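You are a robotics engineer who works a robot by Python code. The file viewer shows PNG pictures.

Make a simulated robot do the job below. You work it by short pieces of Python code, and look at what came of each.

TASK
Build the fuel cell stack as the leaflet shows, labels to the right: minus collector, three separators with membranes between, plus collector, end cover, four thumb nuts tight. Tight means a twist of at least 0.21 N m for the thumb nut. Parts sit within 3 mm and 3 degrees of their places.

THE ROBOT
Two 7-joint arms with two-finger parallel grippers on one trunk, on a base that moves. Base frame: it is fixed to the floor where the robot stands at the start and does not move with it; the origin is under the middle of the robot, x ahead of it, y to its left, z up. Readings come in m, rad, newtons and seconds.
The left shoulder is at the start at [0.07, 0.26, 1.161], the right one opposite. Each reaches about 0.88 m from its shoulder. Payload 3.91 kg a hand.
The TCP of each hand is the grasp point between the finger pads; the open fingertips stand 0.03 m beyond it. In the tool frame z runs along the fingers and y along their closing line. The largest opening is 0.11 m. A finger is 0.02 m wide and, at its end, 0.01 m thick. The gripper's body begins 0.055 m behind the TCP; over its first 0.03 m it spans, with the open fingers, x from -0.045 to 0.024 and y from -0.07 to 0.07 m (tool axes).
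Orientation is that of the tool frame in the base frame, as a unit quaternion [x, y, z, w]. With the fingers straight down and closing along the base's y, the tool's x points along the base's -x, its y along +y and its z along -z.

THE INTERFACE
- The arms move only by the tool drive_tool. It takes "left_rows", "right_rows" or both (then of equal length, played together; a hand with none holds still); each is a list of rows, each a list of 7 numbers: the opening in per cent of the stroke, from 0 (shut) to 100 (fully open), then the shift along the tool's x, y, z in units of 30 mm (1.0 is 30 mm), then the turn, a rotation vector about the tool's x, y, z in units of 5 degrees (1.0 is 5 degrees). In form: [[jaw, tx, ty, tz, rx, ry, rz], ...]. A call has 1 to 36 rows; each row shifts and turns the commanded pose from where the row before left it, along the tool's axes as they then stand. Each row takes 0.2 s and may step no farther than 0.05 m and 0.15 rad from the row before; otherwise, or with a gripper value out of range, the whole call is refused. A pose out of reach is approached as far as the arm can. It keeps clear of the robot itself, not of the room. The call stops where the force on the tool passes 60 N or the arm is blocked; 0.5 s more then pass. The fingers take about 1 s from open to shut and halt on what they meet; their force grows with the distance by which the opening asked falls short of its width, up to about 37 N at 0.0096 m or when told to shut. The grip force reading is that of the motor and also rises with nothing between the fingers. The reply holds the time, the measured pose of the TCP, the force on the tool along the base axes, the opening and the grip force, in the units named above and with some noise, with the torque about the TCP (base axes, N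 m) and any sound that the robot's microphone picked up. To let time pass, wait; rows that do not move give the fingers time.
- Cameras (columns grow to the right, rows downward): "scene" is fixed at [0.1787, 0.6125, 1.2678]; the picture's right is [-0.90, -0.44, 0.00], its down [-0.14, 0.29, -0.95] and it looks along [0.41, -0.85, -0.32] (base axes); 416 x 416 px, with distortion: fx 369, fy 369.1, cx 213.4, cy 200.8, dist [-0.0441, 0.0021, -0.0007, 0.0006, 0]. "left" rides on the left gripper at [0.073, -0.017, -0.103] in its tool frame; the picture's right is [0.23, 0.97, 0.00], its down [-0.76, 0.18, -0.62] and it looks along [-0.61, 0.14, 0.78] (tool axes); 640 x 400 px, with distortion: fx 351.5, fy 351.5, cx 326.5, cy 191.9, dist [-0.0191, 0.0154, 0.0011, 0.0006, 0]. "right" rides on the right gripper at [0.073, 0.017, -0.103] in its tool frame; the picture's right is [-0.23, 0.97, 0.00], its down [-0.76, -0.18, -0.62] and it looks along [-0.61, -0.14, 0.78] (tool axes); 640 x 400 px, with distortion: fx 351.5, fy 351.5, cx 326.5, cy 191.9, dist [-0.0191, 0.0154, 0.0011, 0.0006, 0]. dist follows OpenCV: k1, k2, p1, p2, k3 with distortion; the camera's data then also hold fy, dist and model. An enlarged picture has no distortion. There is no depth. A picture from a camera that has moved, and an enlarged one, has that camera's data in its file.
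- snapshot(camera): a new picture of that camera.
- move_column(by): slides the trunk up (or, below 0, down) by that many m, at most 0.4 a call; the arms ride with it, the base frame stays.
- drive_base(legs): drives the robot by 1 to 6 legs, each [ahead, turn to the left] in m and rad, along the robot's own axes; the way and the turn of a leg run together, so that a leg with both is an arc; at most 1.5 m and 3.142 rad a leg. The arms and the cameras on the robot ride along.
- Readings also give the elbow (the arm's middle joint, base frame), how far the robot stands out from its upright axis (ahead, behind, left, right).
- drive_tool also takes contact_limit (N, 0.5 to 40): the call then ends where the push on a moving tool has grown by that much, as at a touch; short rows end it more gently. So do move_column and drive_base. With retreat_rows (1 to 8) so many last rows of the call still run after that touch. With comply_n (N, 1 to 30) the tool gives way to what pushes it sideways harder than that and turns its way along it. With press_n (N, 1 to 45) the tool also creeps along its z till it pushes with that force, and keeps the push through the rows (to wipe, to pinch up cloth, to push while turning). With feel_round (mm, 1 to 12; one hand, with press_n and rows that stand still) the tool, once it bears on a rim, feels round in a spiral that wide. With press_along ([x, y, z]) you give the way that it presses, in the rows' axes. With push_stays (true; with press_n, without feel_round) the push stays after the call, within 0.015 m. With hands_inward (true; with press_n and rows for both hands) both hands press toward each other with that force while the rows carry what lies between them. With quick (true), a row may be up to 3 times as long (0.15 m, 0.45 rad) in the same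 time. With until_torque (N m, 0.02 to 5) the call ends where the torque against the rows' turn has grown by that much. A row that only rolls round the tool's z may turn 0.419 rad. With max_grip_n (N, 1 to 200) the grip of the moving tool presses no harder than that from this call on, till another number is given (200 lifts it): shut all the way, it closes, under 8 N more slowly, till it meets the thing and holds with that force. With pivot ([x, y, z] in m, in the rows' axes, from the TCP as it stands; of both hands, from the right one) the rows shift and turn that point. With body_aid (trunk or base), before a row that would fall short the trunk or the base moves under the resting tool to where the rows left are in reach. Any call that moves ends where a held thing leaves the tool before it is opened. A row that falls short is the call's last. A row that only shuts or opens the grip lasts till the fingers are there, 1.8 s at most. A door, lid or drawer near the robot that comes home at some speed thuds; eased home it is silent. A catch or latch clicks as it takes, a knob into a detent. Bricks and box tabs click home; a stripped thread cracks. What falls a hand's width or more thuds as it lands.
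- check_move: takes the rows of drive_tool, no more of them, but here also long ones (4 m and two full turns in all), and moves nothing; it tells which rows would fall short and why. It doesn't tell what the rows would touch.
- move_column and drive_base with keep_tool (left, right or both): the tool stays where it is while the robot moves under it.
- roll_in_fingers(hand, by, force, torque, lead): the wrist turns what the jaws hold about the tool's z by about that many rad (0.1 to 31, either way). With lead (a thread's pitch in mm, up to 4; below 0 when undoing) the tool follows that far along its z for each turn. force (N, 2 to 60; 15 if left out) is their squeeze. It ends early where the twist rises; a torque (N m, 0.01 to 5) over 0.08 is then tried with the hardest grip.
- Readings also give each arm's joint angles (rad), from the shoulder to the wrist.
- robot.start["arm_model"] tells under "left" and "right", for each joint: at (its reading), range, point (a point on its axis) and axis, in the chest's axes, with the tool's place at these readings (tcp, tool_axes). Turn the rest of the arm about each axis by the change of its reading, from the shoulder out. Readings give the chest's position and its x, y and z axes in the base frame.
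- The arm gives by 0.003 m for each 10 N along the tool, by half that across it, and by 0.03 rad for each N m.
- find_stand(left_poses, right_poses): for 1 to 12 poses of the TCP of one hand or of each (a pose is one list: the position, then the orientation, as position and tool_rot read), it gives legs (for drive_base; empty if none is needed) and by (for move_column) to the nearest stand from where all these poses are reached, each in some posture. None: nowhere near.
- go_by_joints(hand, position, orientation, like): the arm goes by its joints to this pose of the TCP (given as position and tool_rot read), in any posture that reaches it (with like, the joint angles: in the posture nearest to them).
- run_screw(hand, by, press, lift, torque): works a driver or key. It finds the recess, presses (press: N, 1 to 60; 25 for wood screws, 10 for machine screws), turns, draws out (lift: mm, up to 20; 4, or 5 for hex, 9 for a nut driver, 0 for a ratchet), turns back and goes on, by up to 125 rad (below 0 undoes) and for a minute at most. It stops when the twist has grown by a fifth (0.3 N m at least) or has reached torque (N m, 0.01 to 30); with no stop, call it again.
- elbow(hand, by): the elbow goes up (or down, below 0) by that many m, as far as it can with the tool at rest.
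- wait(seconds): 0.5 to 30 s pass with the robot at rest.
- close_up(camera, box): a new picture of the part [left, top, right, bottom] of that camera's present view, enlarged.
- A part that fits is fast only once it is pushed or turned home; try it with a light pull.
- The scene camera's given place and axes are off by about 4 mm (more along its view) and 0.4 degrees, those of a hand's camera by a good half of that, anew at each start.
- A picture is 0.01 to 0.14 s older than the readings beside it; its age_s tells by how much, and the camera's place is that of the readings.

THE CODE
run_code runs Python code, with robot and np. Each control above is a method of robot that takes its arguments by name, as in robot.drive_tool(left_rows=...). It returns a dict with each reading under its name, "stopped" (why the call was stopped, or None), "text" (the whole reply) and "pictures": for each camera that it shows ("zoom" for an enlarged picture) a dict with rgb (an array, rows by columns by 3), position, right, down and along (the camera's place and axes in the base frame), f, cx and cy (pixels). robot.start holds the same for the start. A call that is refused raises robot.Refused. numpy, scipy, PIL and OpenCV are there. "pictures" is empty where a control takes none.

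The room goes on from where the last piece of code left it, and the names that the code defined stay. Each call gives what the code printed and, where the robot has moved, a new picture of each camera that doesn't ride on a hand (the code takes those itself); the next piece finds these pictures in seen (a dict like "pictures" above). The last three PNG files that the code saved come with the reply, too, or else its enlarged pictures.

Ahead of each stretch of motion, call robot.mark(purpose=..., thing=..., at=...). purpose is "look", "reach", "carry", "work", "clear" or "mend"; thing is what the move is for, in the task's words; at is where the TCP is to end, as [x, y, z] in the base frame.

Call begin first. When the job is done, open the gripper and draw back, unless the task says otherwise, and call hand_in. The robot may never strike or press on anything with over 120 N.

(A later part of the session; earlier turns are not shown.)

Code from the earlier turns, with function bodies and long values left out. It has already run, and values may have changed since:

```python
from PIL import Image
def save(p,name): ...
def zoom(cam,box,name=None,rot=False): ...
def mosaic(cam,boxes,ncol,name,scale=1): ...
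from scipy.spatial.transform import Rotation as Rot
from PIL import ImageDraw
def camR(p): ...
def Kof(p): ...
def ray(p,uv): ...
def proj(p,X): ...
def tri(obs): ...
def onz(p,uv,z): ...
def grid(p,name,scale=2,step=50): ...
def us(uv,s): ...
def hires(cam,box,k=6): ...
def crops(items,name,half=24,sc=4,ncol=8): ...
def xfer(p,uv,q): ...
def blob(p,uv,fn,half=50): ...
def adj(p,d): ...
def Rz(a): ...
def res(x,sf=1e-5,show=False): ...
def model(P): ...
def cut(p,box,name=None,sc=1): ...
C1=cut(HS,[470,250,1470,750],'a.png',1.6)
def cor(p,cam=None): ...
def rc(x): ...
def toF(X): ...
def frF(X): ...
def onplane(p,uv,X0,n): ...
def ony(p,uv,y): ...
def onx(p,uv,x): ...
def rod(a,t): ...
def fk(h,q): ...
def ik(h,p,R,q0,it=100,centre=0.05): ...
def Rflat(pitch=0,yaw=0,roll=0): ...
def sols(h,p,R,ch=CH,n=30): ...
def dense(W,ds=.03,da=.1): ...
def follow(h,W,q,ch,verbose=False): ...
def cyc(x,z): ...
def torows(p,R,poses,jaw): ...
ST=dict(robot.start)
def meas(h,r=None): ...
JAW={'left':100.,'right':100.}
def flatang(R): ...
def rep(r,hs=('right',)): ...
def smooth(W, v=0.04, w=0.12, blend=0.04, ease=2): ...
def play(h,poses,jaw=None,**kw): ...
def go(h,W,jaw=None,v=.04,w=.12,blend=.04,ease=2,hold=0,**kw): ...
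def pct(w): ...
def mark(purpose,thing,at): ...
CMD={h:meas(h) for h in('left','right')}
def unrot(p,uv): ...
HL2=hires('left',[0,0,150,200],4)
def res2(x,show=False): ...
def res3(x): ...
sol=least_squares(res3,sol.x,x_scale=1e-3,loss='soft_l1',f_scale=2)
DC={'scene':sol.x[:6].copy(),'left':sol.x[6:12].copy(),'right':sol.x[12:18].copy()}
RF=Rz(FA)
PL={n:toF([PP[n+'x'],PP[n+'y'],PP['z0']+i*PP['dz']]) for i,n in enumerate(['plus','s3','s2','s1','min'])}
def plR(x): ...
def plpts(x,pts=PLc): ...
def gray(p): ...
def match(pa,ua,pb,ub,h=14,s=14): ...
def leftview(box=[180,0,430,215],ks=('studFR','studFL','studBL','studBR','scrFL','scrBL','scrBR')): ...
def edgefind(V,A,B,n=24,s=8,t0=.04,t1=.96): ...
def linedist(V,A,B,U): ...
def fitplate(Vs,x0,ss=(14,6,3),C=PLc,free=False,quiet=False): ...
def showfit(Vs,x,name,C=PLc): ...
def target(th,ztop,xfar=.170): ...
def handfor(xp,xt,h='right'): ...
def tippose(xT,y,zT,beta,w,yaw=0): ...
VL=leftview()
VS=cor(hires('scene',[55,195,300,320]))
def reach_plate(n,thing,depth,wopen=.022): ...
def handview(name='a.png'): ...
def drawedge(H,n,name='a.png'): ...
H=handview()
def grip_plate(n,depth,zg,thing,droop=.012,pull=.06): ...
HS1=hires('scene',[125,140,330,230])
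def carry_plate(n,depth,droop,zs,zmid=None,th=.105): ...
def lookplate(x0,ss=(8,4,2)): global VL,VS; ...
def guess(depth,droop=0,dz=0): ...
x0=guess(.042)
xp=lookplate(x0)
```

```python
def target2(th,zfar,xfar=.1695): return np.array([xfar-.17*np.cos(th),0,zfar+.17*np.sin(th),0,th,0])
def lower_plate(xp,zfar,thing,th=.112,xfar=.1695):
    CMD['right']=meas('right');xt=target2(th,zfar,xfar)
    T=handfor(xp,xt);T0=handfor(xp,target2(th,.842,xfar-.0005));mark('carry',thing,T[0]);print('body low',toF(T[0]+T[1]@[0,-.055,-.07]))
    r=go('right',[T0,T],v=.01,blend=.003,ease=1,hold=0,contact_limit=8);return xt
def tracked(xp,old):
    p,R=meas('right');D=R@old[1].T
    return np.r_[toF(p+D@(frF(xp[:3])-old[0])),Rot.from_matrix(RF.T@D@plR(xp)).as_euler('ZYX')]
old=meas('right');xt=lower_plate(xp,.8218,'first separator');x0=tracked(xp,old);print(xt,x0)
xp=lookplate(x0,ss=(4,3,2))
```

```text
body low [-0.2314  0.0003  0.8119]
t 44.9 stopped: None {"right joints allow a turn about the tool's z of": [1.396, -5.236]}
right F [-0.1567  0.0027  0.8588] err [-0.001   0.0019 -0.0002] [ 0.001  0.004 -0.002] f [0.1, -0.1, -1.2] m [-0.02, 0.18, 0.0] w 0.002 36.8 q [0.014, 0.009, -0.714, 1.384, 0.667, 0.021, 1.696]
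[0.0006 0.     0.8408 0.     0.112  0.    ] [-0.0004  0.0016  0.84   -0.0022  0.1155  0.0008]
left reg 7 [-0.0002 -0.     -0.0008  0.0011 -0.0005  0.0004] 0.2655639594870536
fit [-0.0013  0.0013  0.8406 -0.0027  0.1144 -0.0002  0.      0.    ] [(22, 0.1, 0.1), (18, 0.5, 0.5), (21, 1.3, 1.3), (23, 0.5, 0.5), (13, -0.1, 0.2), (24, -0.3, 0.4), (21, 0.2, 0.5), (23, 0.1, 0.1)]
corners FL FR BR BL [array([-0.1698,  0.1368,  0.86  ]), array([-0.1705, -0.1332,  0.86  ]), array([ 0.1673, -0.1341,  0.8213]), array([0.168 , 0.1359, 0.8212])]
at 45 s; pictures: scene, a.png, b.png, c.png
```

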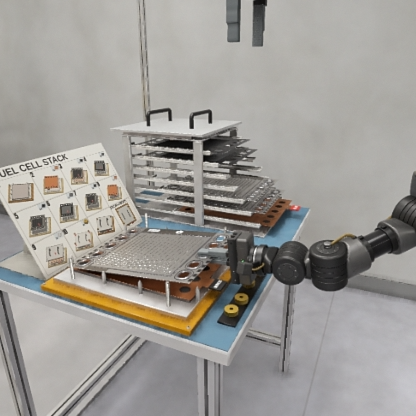

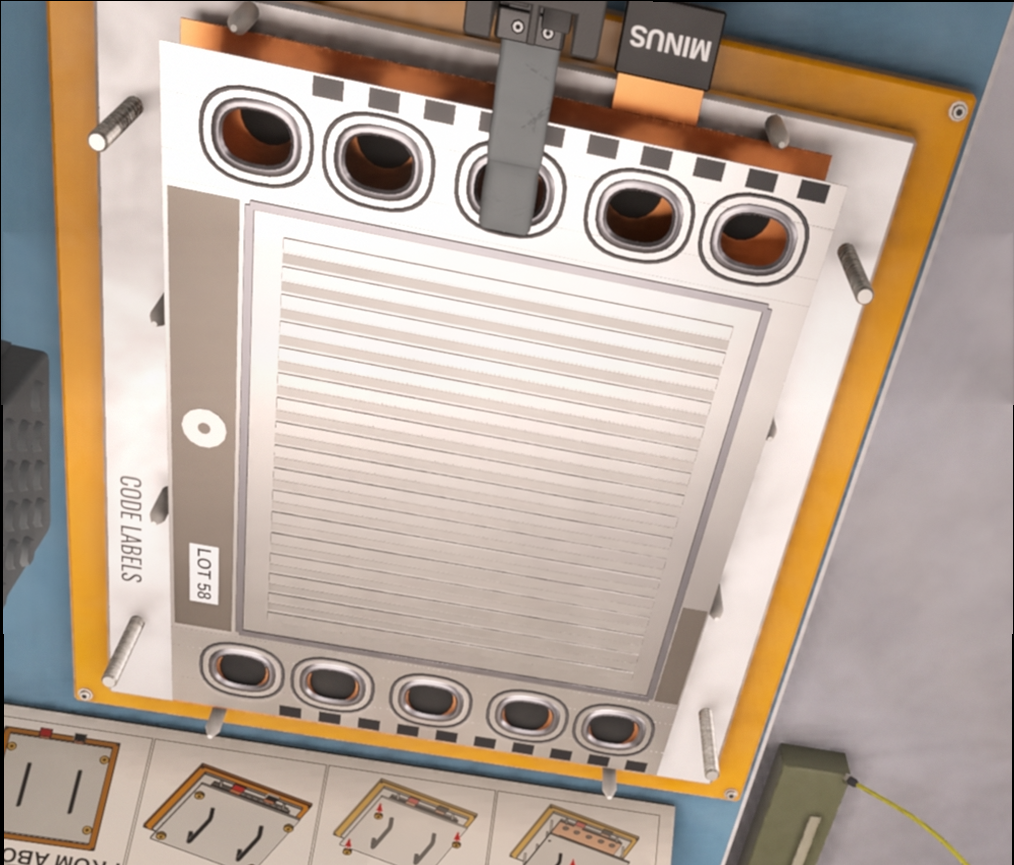

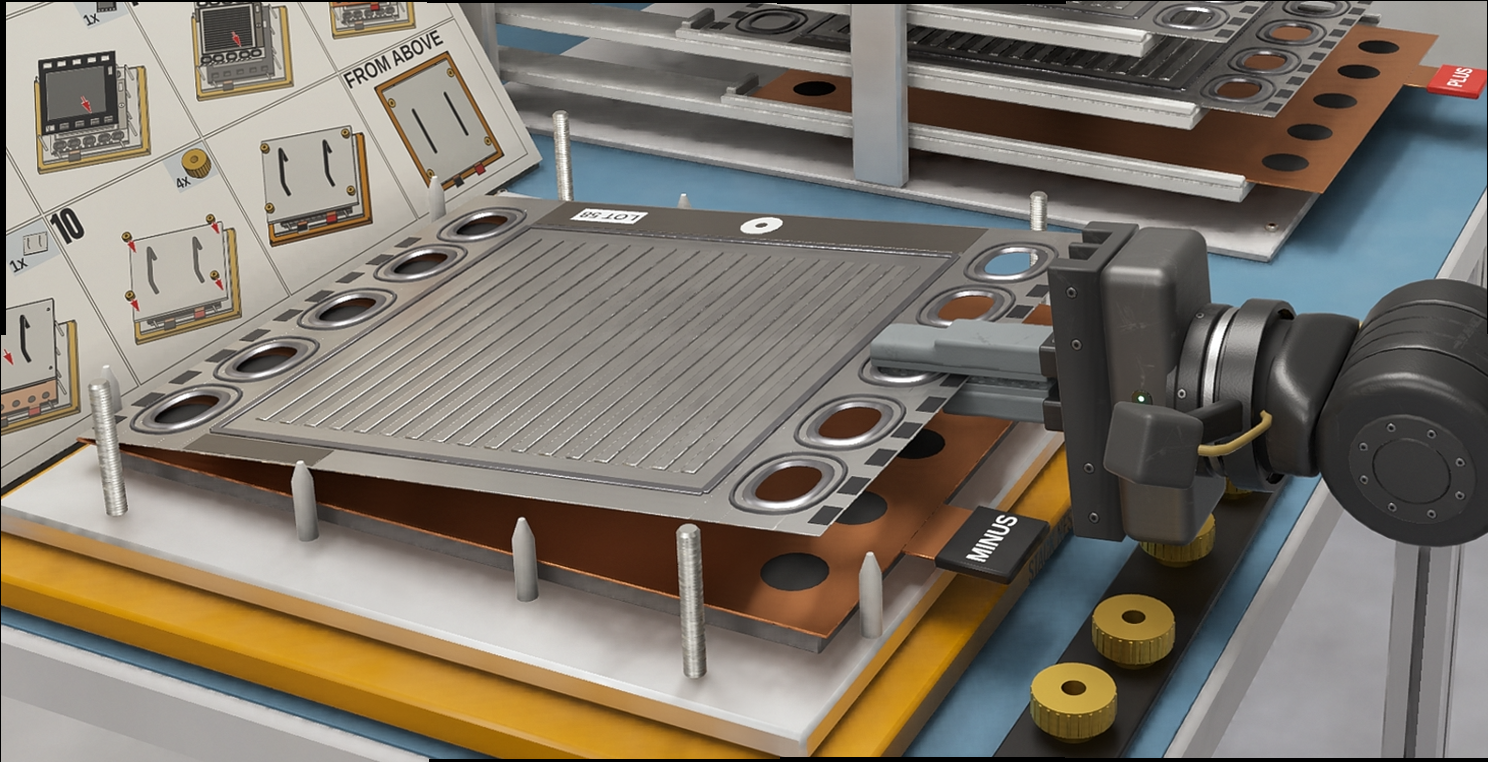

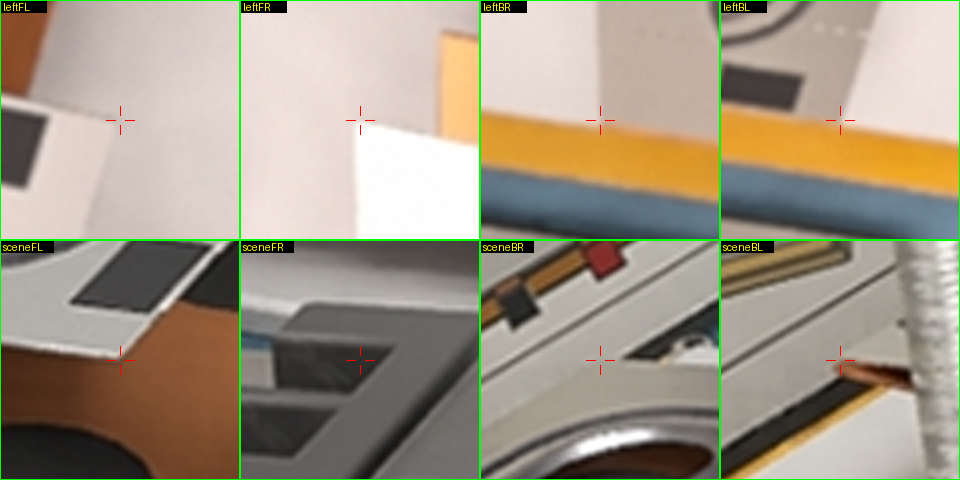

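```python
def release1(xp,depth,thick,stack,thing,bmax=.85,xfar=.170,s_end=.016):
    global REL
    CMD['right']=meas('right');p,R=CMD['right'];P=np.array([toF(a) for a in plpts(xp)])
    d=np.array([xfar-P[2:,0].mean(),-P[:2,1].mean()*.85,0]);d[0]=max(d[0],0)
    p1=p+RF@d;E=toF(p1+R@[0,-thick/2,.03-depth]);b0=flatang(R)[1]
    zT=stack+.0105;wmax=max(.02,depth*1.0)
    def pose(s,b,w,Ez):
        Ex=E[0]+(np.sqrt(.34**2-(E[2]-stack)**2)-np.sqrt(.34**2-(Ez-stack)**2))
        return tippose(Ex+s*np.cos(b),E[1],Ez-s*np.sin(b),b,w)
    poses=[(p1,R),(p1,R)];jw=[0,.013]
    b1=bmax-.13;E1=zT+depth*np.sin(b1)+.001;E0=E[2]-(.013-thick)/2
    n=int(np.ceil((b1-b0)/.135))
    for k in range(1,n+1):
        w=min(wmax,.013+(wmax-.013)*k/(n-1));poses.append(pose(depth,b0+(b1-b0)*k/n,w,E0+(E1-E0)*k/n));jw.append(w)
    m=max(2,int(np.ceil((depth-s_end)/.009)))
    for k in range(1,m+1):
        s=depth+(s_end-depth)*k/m;b=min(bmax,b1+.09*k);poses.append(pose(s,b,wmax,zT+s*np.sin(b)));jw.append(wmax)
    REL=dict(y=E[1],zT=zT,w=wmax,b=bmax,stack=stack,xT=toF(poses[-1][0]+poses[-1][1]@[0,-wmax/2,.03])[0],dx=E[0]-d[0]-P[:2,0].mean())
    print('E',E,d,REL);mark('carry',thing,poses[-1][0])
    return poses,[pct(w) for w in jw]
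poses,jw=release1(xp,.042,.0023,.8201,'first separator')
for (p,R),j in zip(poses,jw): print(toF(p),toF(p+R@[0,-j*.0011/2,.03]),flatang(R)[1].round(2),round(j,1))
print(robot.check_move(right_rows=torows(*CMD['right'],poses,jw))['text'])
r=play('right',poses,jw)
xp=lookplate(target2(.066,.8213,.17),ss=(7,4,2))
```

```text
E [-0.1664  0.0011  0.859 ] [ 0.0024 -0.0015  0.    ] {'y': np.float64(0.001104220714798779), 'zT': 0.8306, 'w': 0.042, 'b': 0.85, 'stack': 0.8201, 'xT': np.float64(-0.1573198985156798), 'dx': np.float64(0.0013843955634519622)}
[-0.1543  0.0012  0.8588] [-0.1245  0.0013  0.8554] 0.11 0.0
[-0.1543  0.0012  0.8588] [-0.1253  0.0013  0.849 ] 0.11 11.8
[-0.1528  0.0011  0.8618] [-0.126   0.0011  0.8451] 0.23 18.4
[-0.1507  0.0011  0.8646] [-0.1274  0.0011  0.8413] 0.36 25.0
[-0.148   0.0011  0.867 ] [-0.1293  0.0011  0.8378] 0.48 31.6
[-0.1447  0.0011  0.8688] [-0.1318  0.0011  0.8345] 0.6 38.2
[-0.1435  0.0011  0.8672] [-0.1348  0.0011  0.8316] 0.72 38.2
[-0.1493  0.0011  0.8668] [-0.1439  0.0011  0.8306] 0.81 38.2
[-0.1551  0.0011  0.867 ] [-0.1511  0.0011  0.8306] 0.85 38.2
[-0.1613  0.0011  0.867 ] [-0.1573  0.0011  0.8306] 0.85 38.2
every row is in reach
t 47.4 stopped: None {"right joints allow a turn about the tool's z of": [0.349, -6.283]}
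right F [-0.1611  0.0009  0.8677] err [ 0.0003 -0.0002  0.0007] [0.004 0.002 0.007] f [-0.1, 0.0, -0.8] m [0.01, 0.02, 0.03] w 0.0424 0.4 q [0.129, -0.04, -0.642, 1.681, 0.766, -1.065, 1.375]
left reg 7 [-0.0001  0.     -0.0008  0.0011 -0.0005  0.0003] 0.275806726283804
fit [ 0.0013 -0.0009  0.8325 -0.0002  0.0673 -0.0003  0.      0.    ] [(18, 0.3, 0.3), (23, 0.2, 0.3), (24, 1.0, 1.0), (18, 0.1, 0.3), (18, -0.3, 0.3), (19, -0.3, 0.4), (23, 0.2, 0.5), (24, 0.2, 0.2)]
corners FL FR BR BL [array([-0.1683,  0.1341,  0.8439]), array([-0.1684, -0.1359,  0.8439]), array([ 0.1709, -0.136 ,  0.8211]), array([0.1709, 0.134 , 0.821 ])]
at 47 s; pictures: scene, a.png, b.png, c.png
```

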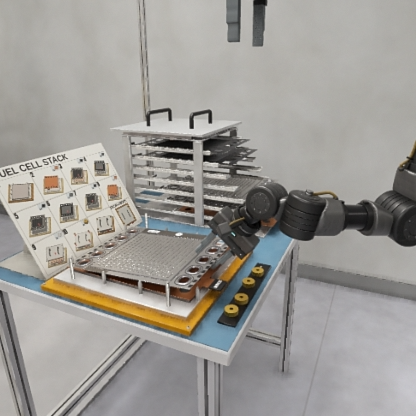

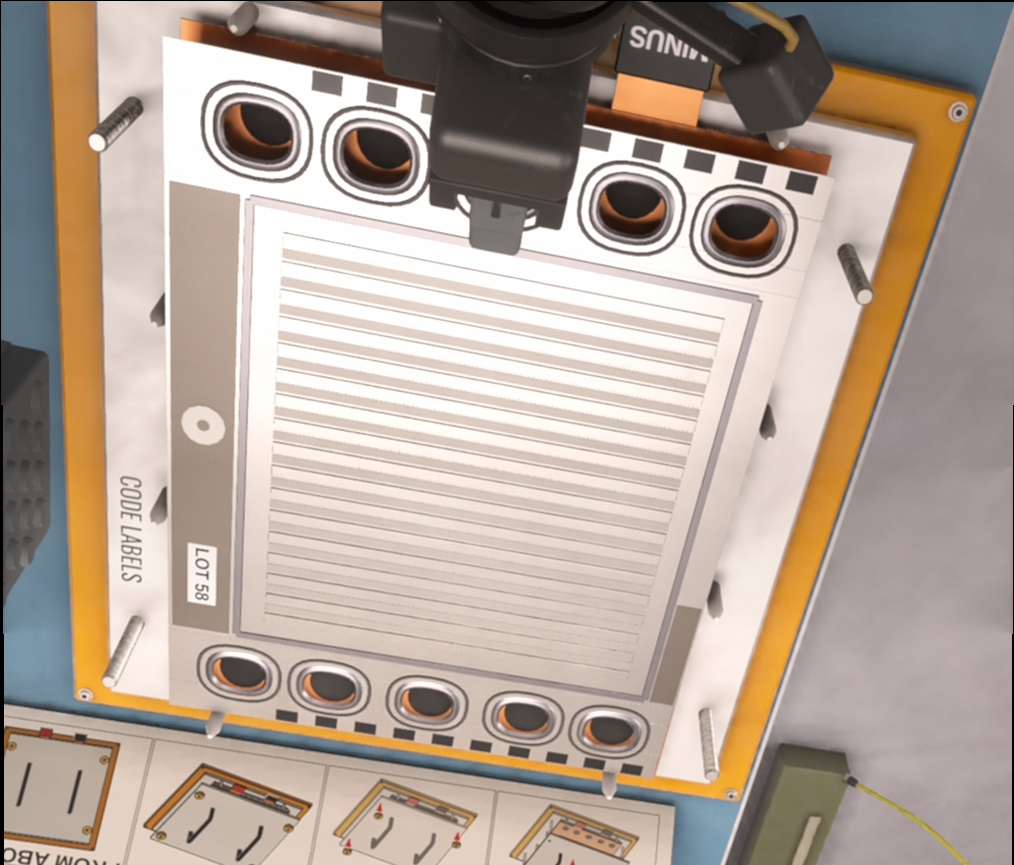

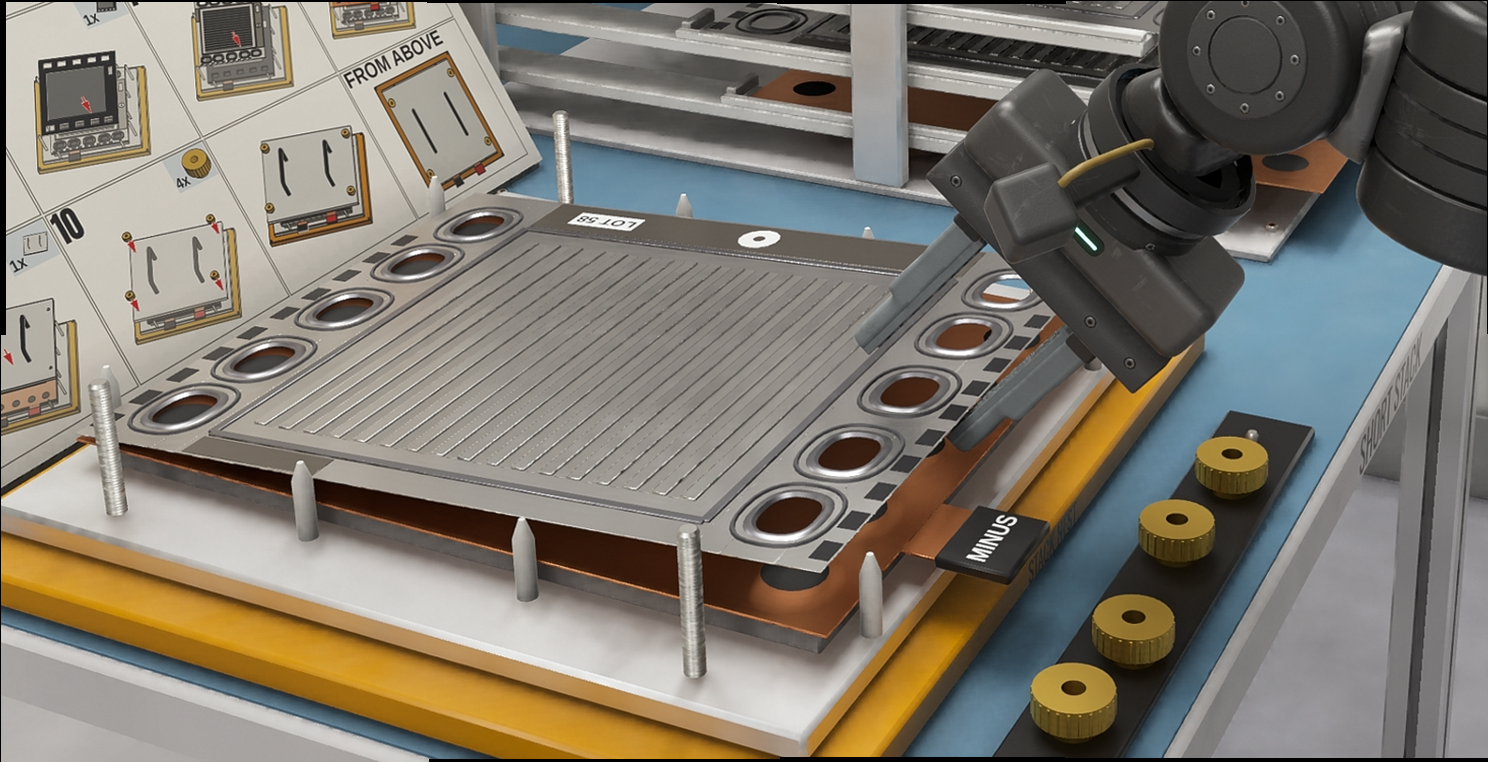

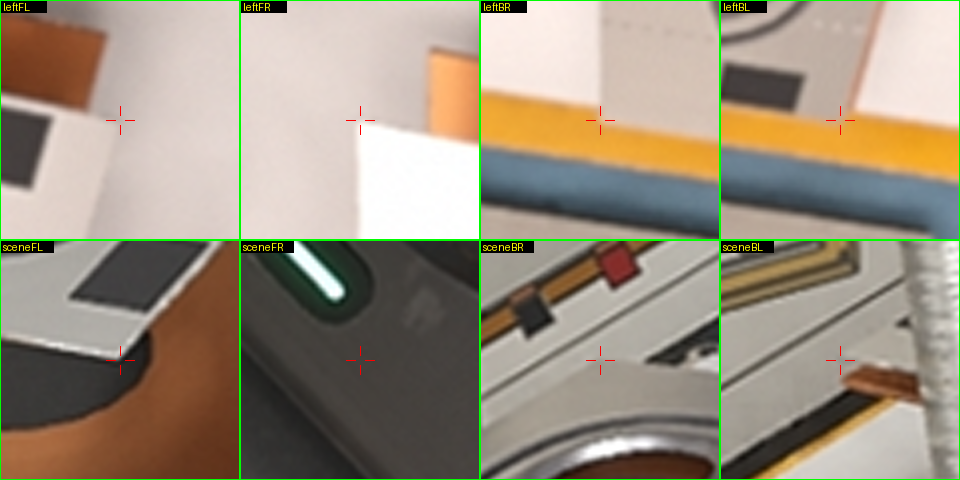

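```python
def release2():
    y,zT,w,b,dx=[REL[k] for k in('y','zT','w','b','dx')]
    return [tippose(x+dx,y,zT+dz,b-db,w) for x,dz,db in ((-.164,-.001,0),(-.168,-.003,0),(-.172,-.004,0),(-.179,-.003,0),(-.19,.003,.04)) if x+dx<REL['xT']-.002]
poses=release2();mark('clear','first separator',poses[-1][0]);r=play('right',poses)
xp=lookplate(target2(0,.8213,.1705),ss=(4,3,2))
l2=adj(HL2,DC['left']+sol.x[30:36]);c1=cor(C1)
for n,uL,uR,z in (('m1',(173,304),(1484,485),.9952),('m2',(141,434),(1415,388),1.0312)):
    a=toF(onz(l2,uL,z));b=toF(onz(c1,uR,z));print(n,a,b);PL[n]=np.array([(a[0]+b[0])/2,a[1]-.135,z])
```

```text
t 49.0 stopped: None {"right joints allow a turn about the tool's z of": [0.524, -6.283]}
right F [-0.1917  0.0025  0.8698] err [ 0.0023  0.0015 -0.    ] [-0.001  0.     0.002] f [-0.1, -0.8, -0.7] m [-0.02, -0.02, -0.01] w 0.0424 0.0 q [0.066, -0.016, -0.716, 1.765, 0.888, -1.016, 1.311]
left reg 7 [-0.0002  0.     -0.0009  0.0011 -0.0005  0.0003] 0.2834562428565164
fit [ 0.001  -0.0008  0.8213 -0.0004  0.0008 -0.0008 -0.      0.    ] [(11, -0.0, 0.1), (22, 0.3, 0.3), (24, 0.8, 0.8), (23, 0.2, 0.4), (13, 0.0, 0.1), (23, -0.0, 0.2), (23, -0.1, 0.4), (22, 0.0, 0.2)]
corners FL FR BR BL [array([-0.169 ,  0.1343,  0.8213]), array([-0.1691, -0.1357,  0.8215]), array([ 0.1709, -0.1359,  0.8213]), array([0.171 , 0.1341, 0.8211])]
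m1 [-0.0804 -0.3262  0.9952] [-0.0805 -0.5933  0.9952]
m2 [-0.0524 -0.3223  1.0312] [-0.0523 -0.5907  1.0312]
at 49 s; pictures: scene, a.png, b.png, c.png
```

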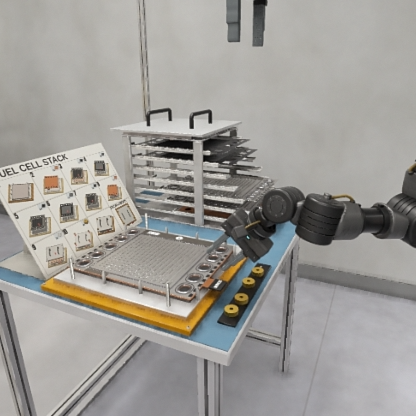

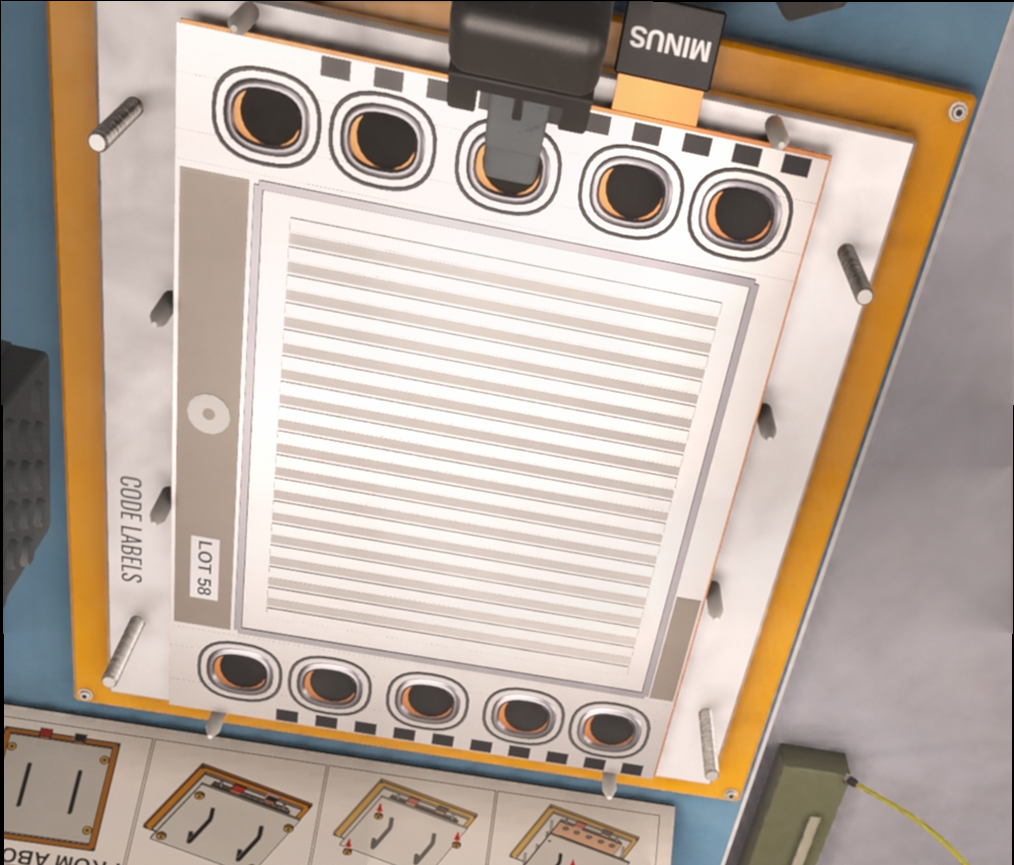

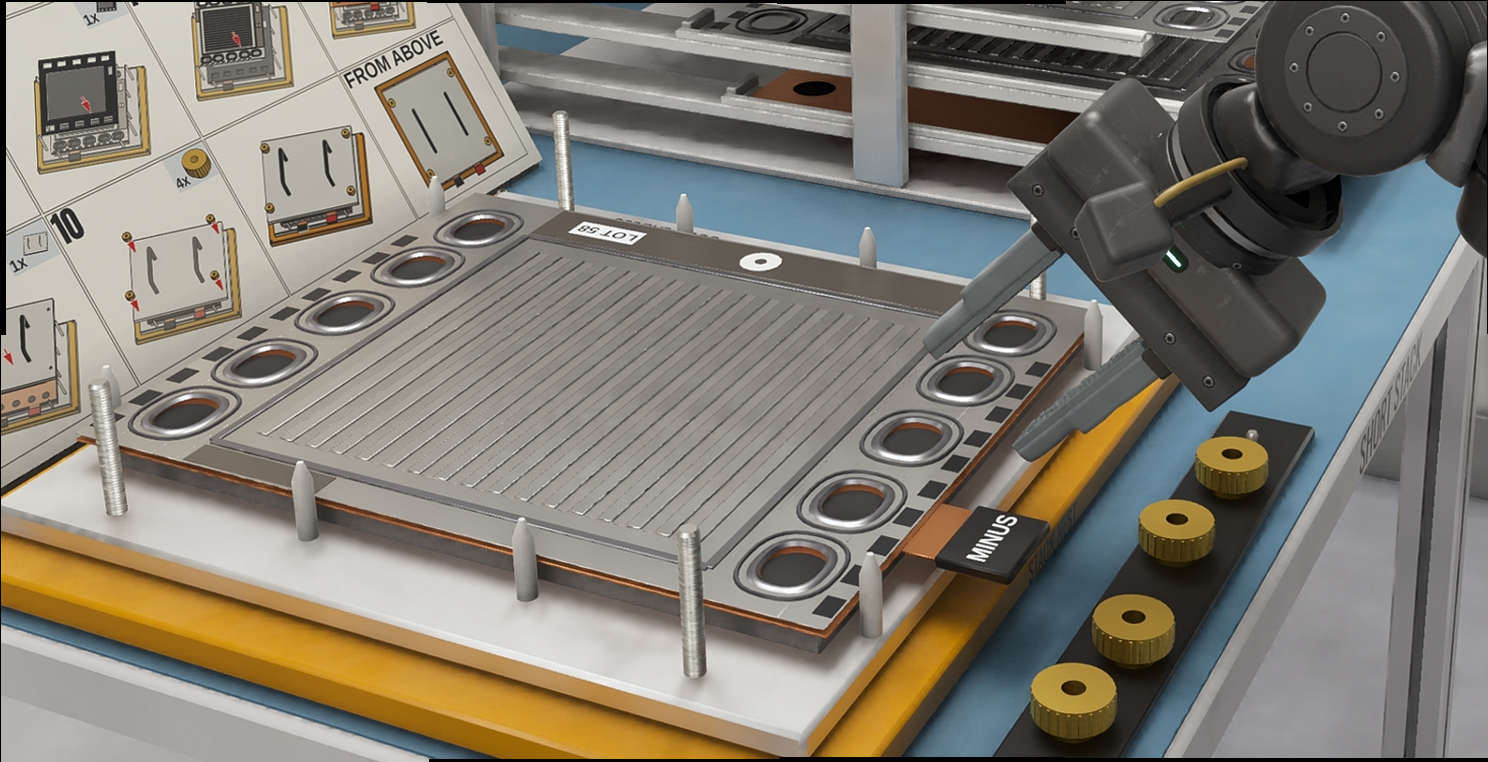

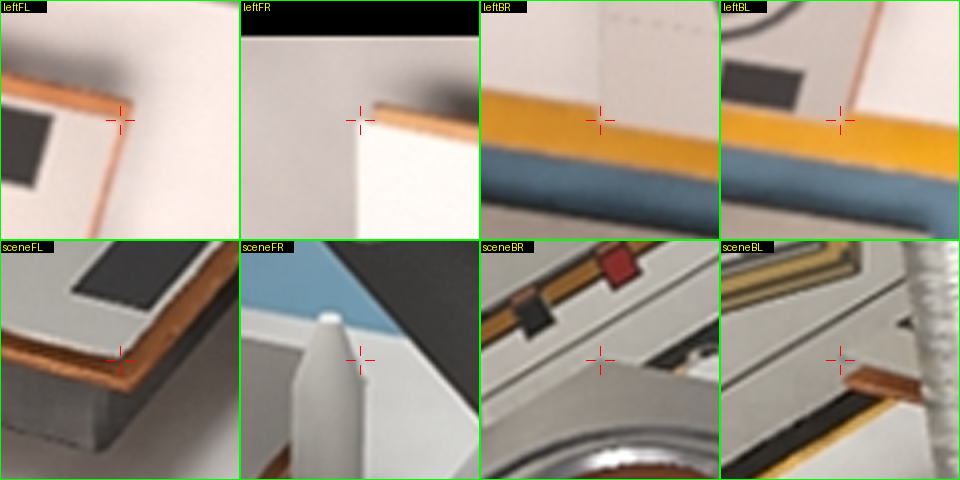

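```python
PL['m1'][1]=-.4605;PL['m2'][1]=-.457
PL['m1'][2]=.9958;PL['m2'][2]=1.0318
r=reach_plate('m1','first membrane',.026,.02);print(flatang(meas('right')[1]))
H=handview();drawedge(H,'m1')
```

```text
t 53.2 stopped: None {"right joints allow a turn about the tool's z of": [2.094, -6.109]}
right F [-0.0865 -0.4619  0.996 ] err [-0.002  -0.0015  0.001 ] [-0.     0.004  0.004] f [0.0, 0.2, -0.1] m [-0.01, 0.0, -0.02] w 0.0202 0.0 q [0.148, 0.848, -0.37, 1.323, 0.234, 0.169, 2.482]
[0.0044 0.004  0.0001]
at 53 s; pictures: scene, a.png
```

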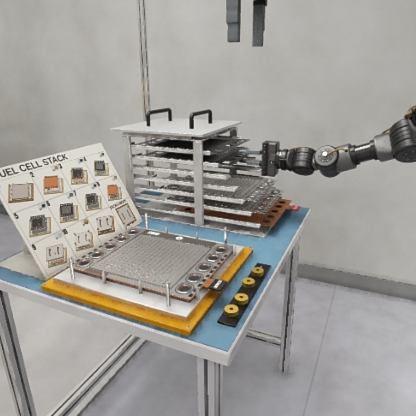

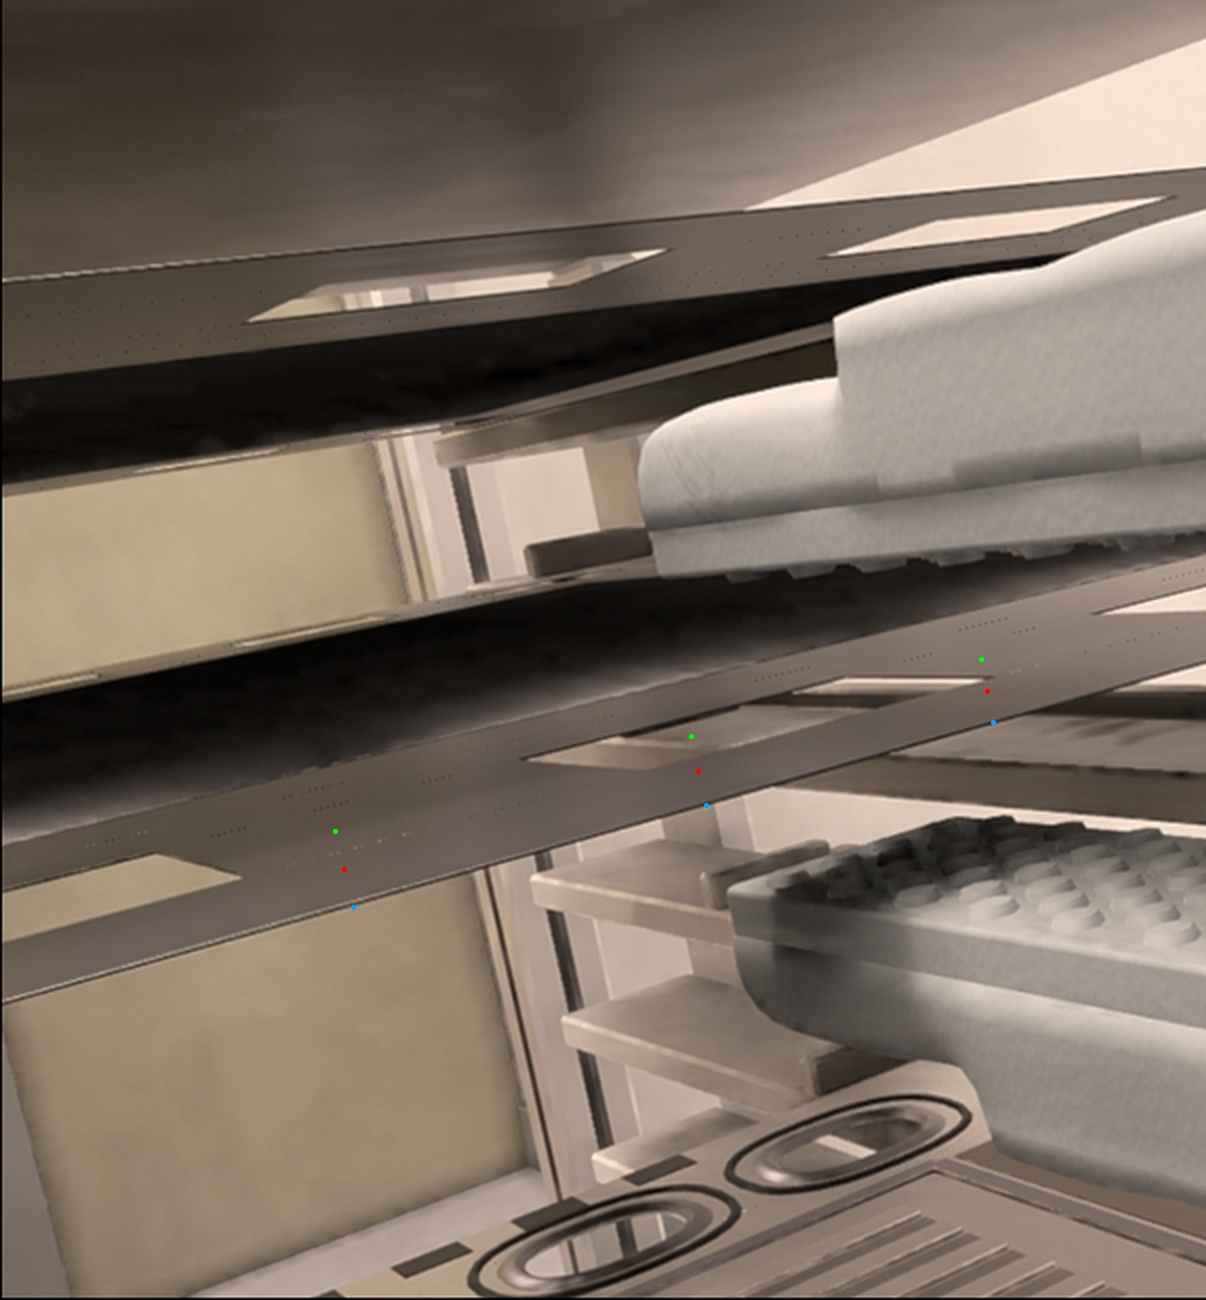

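```python
grip_plate('m1',.026,.9943,'first membrane',droop=.008,pull=.09)
HS1=hires('scene',[125,120,330,210]);save(HS1,'b.png');H=handview()
```

```text
t 54.0 stopped: None {"right joints allow a turn about the tool's z of": [2.618, -6.109]}
right F [-0.0832 -0.4594  0.9942] err [ 0.0012  0.0011 -0.0001] [ 0.002 -0.004 -0.006] f [-1.1, 0.8, 2.4] m [-0.03, -0.07, 0.02] w 0.0 33.8 q [0.157, 0.833, -0.37, 1.312, 0.243, 0.171, 2.473]
[-0.0056 -0.004   0.0019]
t 55.9 stopped: None {'left_mean force': [0.51, 0.05, 0.08], 'right_mean force': [-0.25, 0.0, -0.01], "right joints allow a turn about the tool's z of": [1.396, -5.934]}
right F [-0.1751 -0.4611  0.996 ] err [-0.0007 -0.0006 -0.0013] [ 0.001 -0.005 -0.009] f [0.6, -0.2, 0.3] m [-0.05, 0.08, -0.01] w 0.0 34.5 q [-0.176, 0.934, -0.272, 1.557, 0.415, 0.152, 2.519]
[-0.0086 -0.021   0.0007]
at 56 s; pictures: scene, b.png, a.png
```

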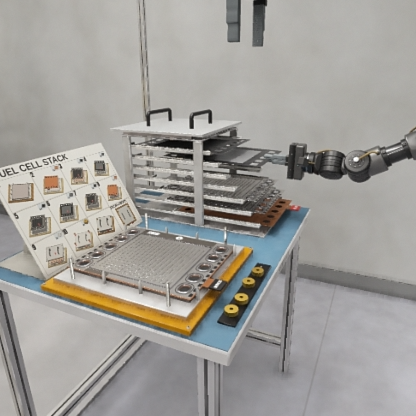

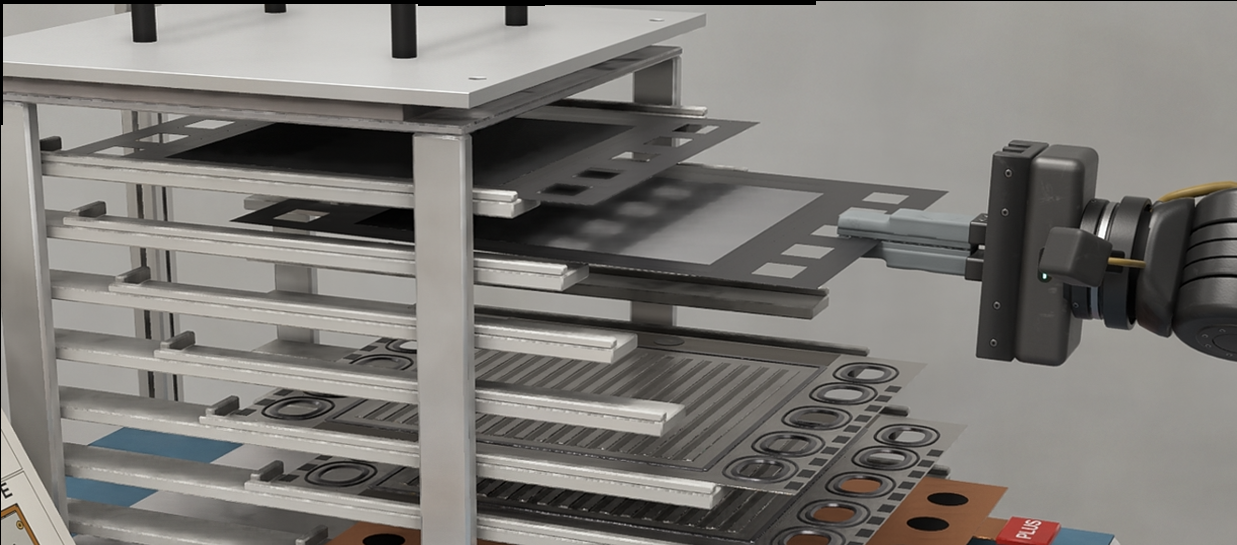

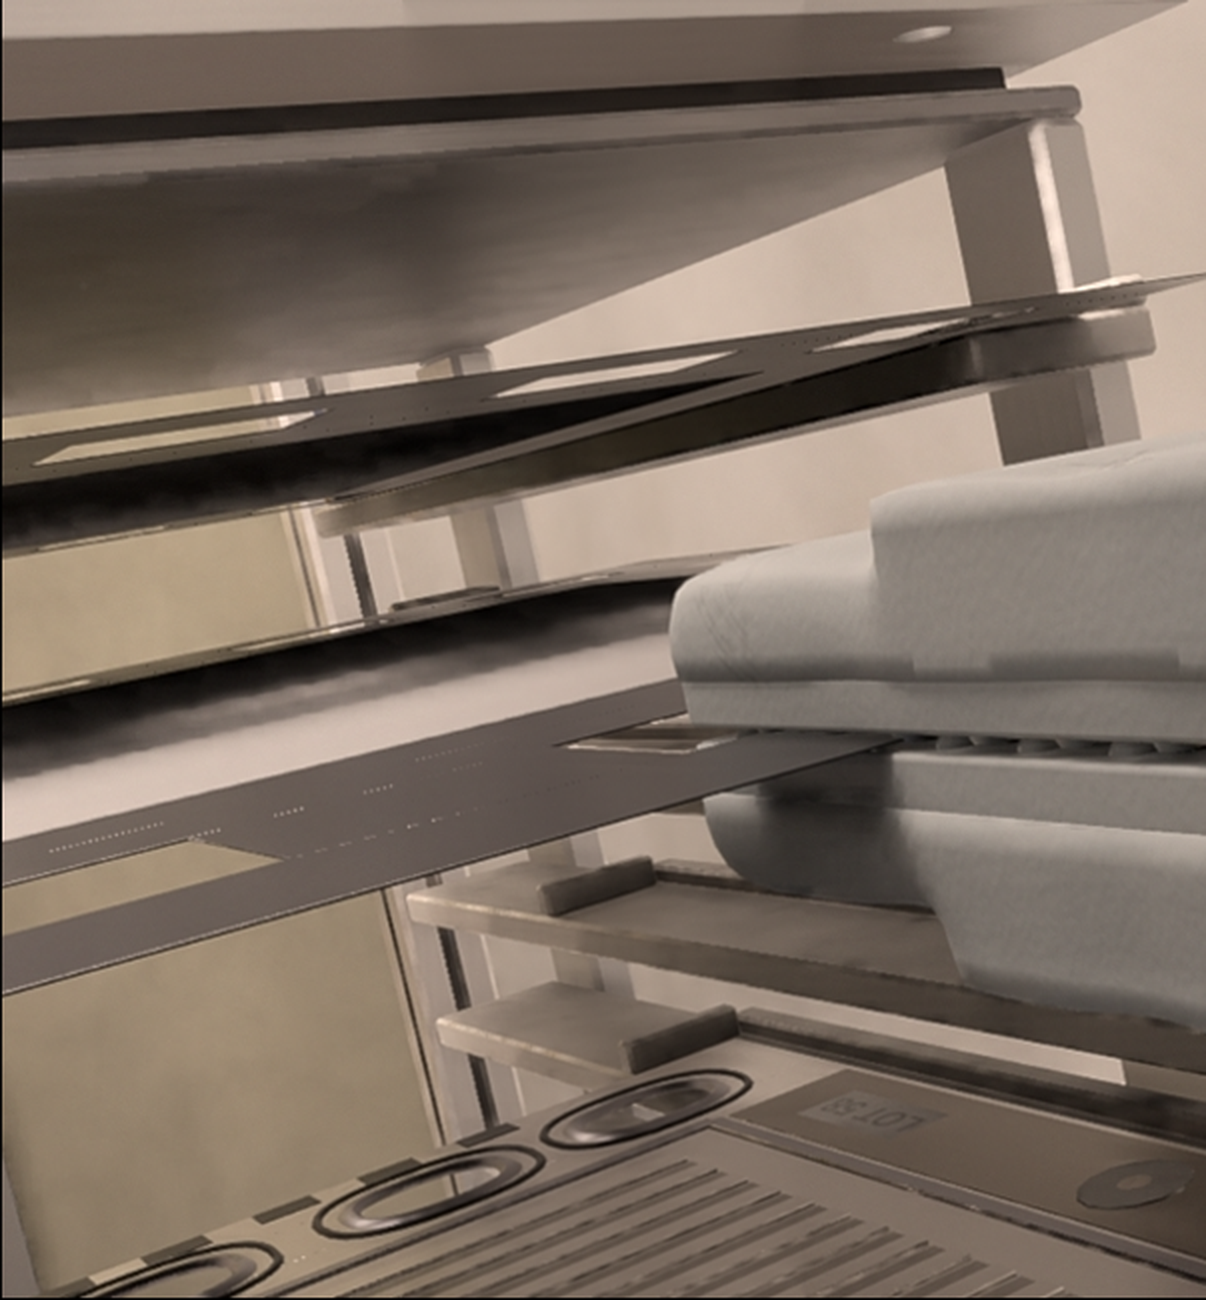

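```python
r=carry_plate('m1',.026,.002,.8224);x0=guess(.027);print(x0)
xp=lookplate(x0,ss=(10,5,2))
```

```text
25 every row is in reach
t 61.5 stopped: None {"right joints allow a turn about the tool's z of": [0.873, -5.061]}
right F [-0.1706  0.0024  0.8849] err [ 0.0043  0.0015 -0.0012] [ 0.002 -0.007 -0.006] f [-0.1, -0.1, -0.1] m [0.0, 0.1, -0.01] w 0.0 33.9 q [-0.077, -0.037, -0.602, 1.524, 0.572, 0.019, 1.56]
[ 0.0016  0.0014  0.8683 -0.0055  0.096   0.0014]
left reg 6 [-0.0001 -0.     -0.0007  0.0011 -0.0005  0.0005] 0.24136472188979496
fit [ 0.0007  0.0009  0.8678  0.0014  0.0978  0.0027  0.     -0.    ] [(15, 0.0, 0.2), (24, -0.1, 0.2), (24, 0.1, 0.2), (24, -0.1, 0.1), (20, 0.1, 0.2), (23, 0.1, 0.1), (20, -0.0, 0.2), (22, 0.1, 0.1)]
corners FL FR BR BL [array([-0.1687,  0.1356,  0.8848]), array([-0.1683, -0.1344,  0.8841]), array([ 0.17  , -0.1339,  0.8509]), array([0.1697, 0.1361, 0.8516])]
at 62 s; pictures: scene, a.png, b.png, c.png
```

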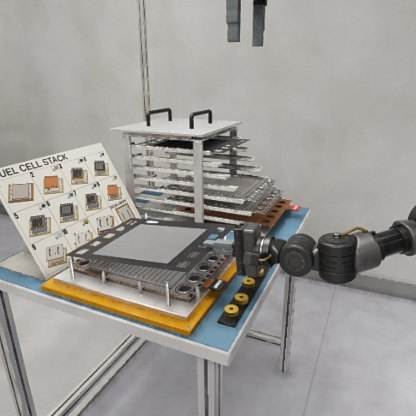

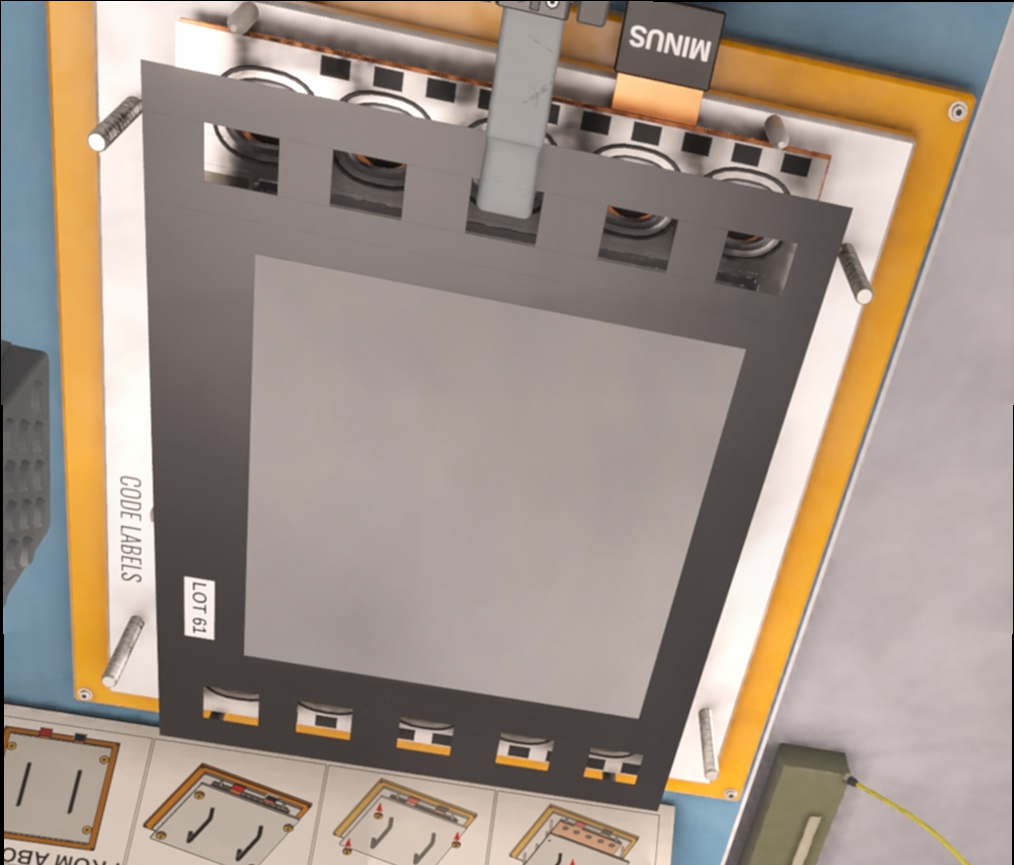

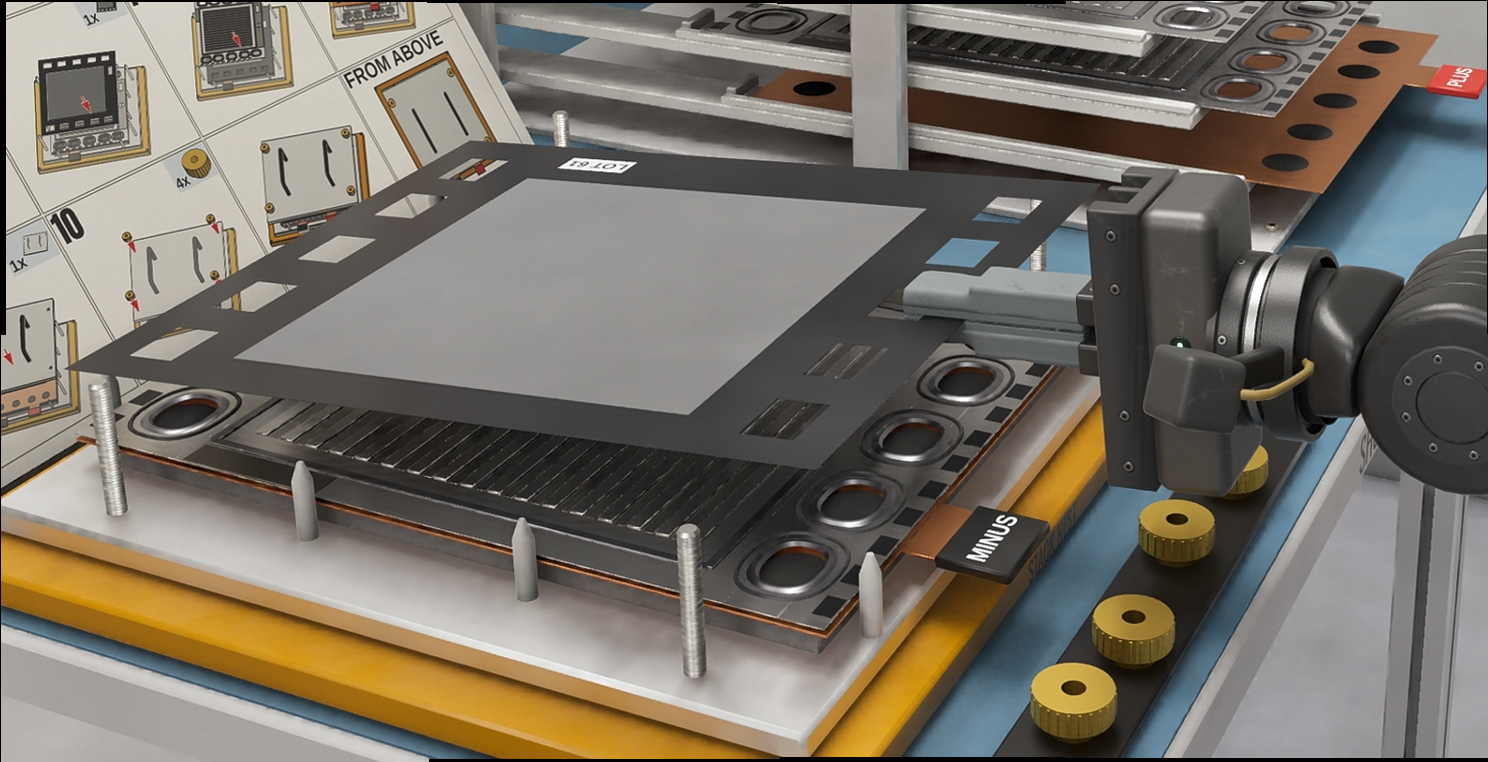

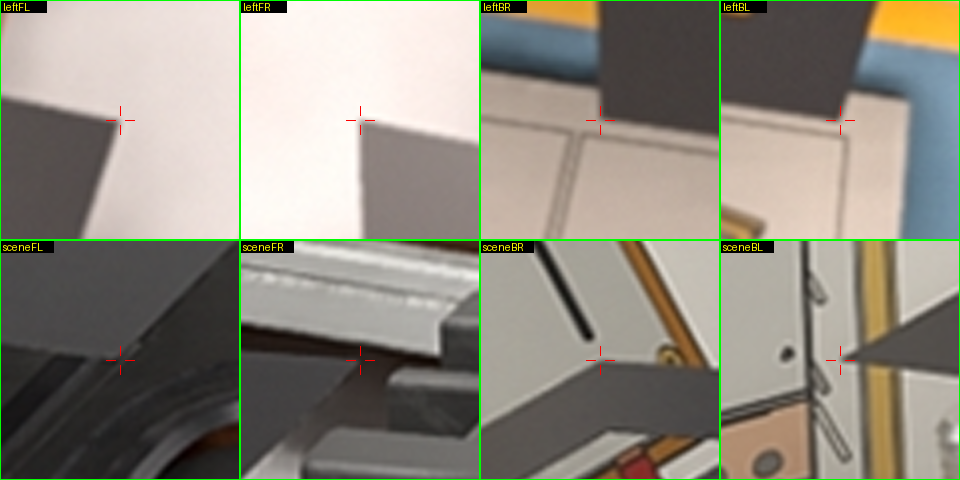

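```python
def lower_plate(xp,zfar,thing,th=.112,xfar=.170,bias=np.array([0,-.0012,.0003,.002,-.002,0])):
    CMD['right']=meas('right');xt=target2(th,zfar,xfar)
    T=handfor(xp,xt+bias);T0=handfor(xp,target2(th,.842,xfar-.0005)+bias*.3);mark('carry',thing,T[0]);print('body low',toF(T[0]+T[1]@[0,-.055,-.06]))
    r=go('right',[T0,T],v=.01,blend=.003,ease=1,hold=0,contact_limit=8);return xt
old=meas('right');xt=lower_plate(xp,.8230,'first membrane',th=.104);x0=tracked(xp,old);print(xt,x0)
xp=lookplate(x0,ss=(4,3,2))
```

```text
body low [-0.2355  0.0004  0.81  ]
t 63.2 stopped: None {"right joints allow a turn about the tool's z of": [0.873, -5.236]}
right F [-0.1719 -0.0004  0.861 ] err [-0.0016 -0.0006  0.0023] [ 0.001  0.004 -0.001] f [0.9, -0.3, -0.3] m [0.02, 0.05, -0.02] w 0.0 34.5 q [-0.07, -0.042, -0.586, 1.44, 0.559, 0.075, 1.597]
[0.0009 0.     0.8406 0.     0.104  0.    ] [-0.0008 -0.0019  0.8425  0.0014  0.1059  0.0008]
left reg 7 [-0.0001 -0.0001 -0.0007  0.0012 -0.0005  0.0004] 0.22334760292432065
fit [-0.0002 -0.002   0.8422  0.0012  0.1071 -0.0003  0.      0.    ] [(12, 0.1, 0.2), (24, -0.0, 0.2), (24, 0.2, 0.2), (24, -0.1, 0.1), (19, 0.1, 0.1), (22, 0.1, 0.1), (24, -0.2, 0.2), (23, 0.1, 0.2)]
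corners FL FR BR BL [array([-0.1694,  0.1328,  0.8604]), array([-0.169 , -0.1372,  0.8604]), array([ 0.169 , -0.1368,  0.8241]), array([0.1687, 0.1332, 0.824 ])]
at 63 s; pictures: scene, a.png, b.png, c.png
```

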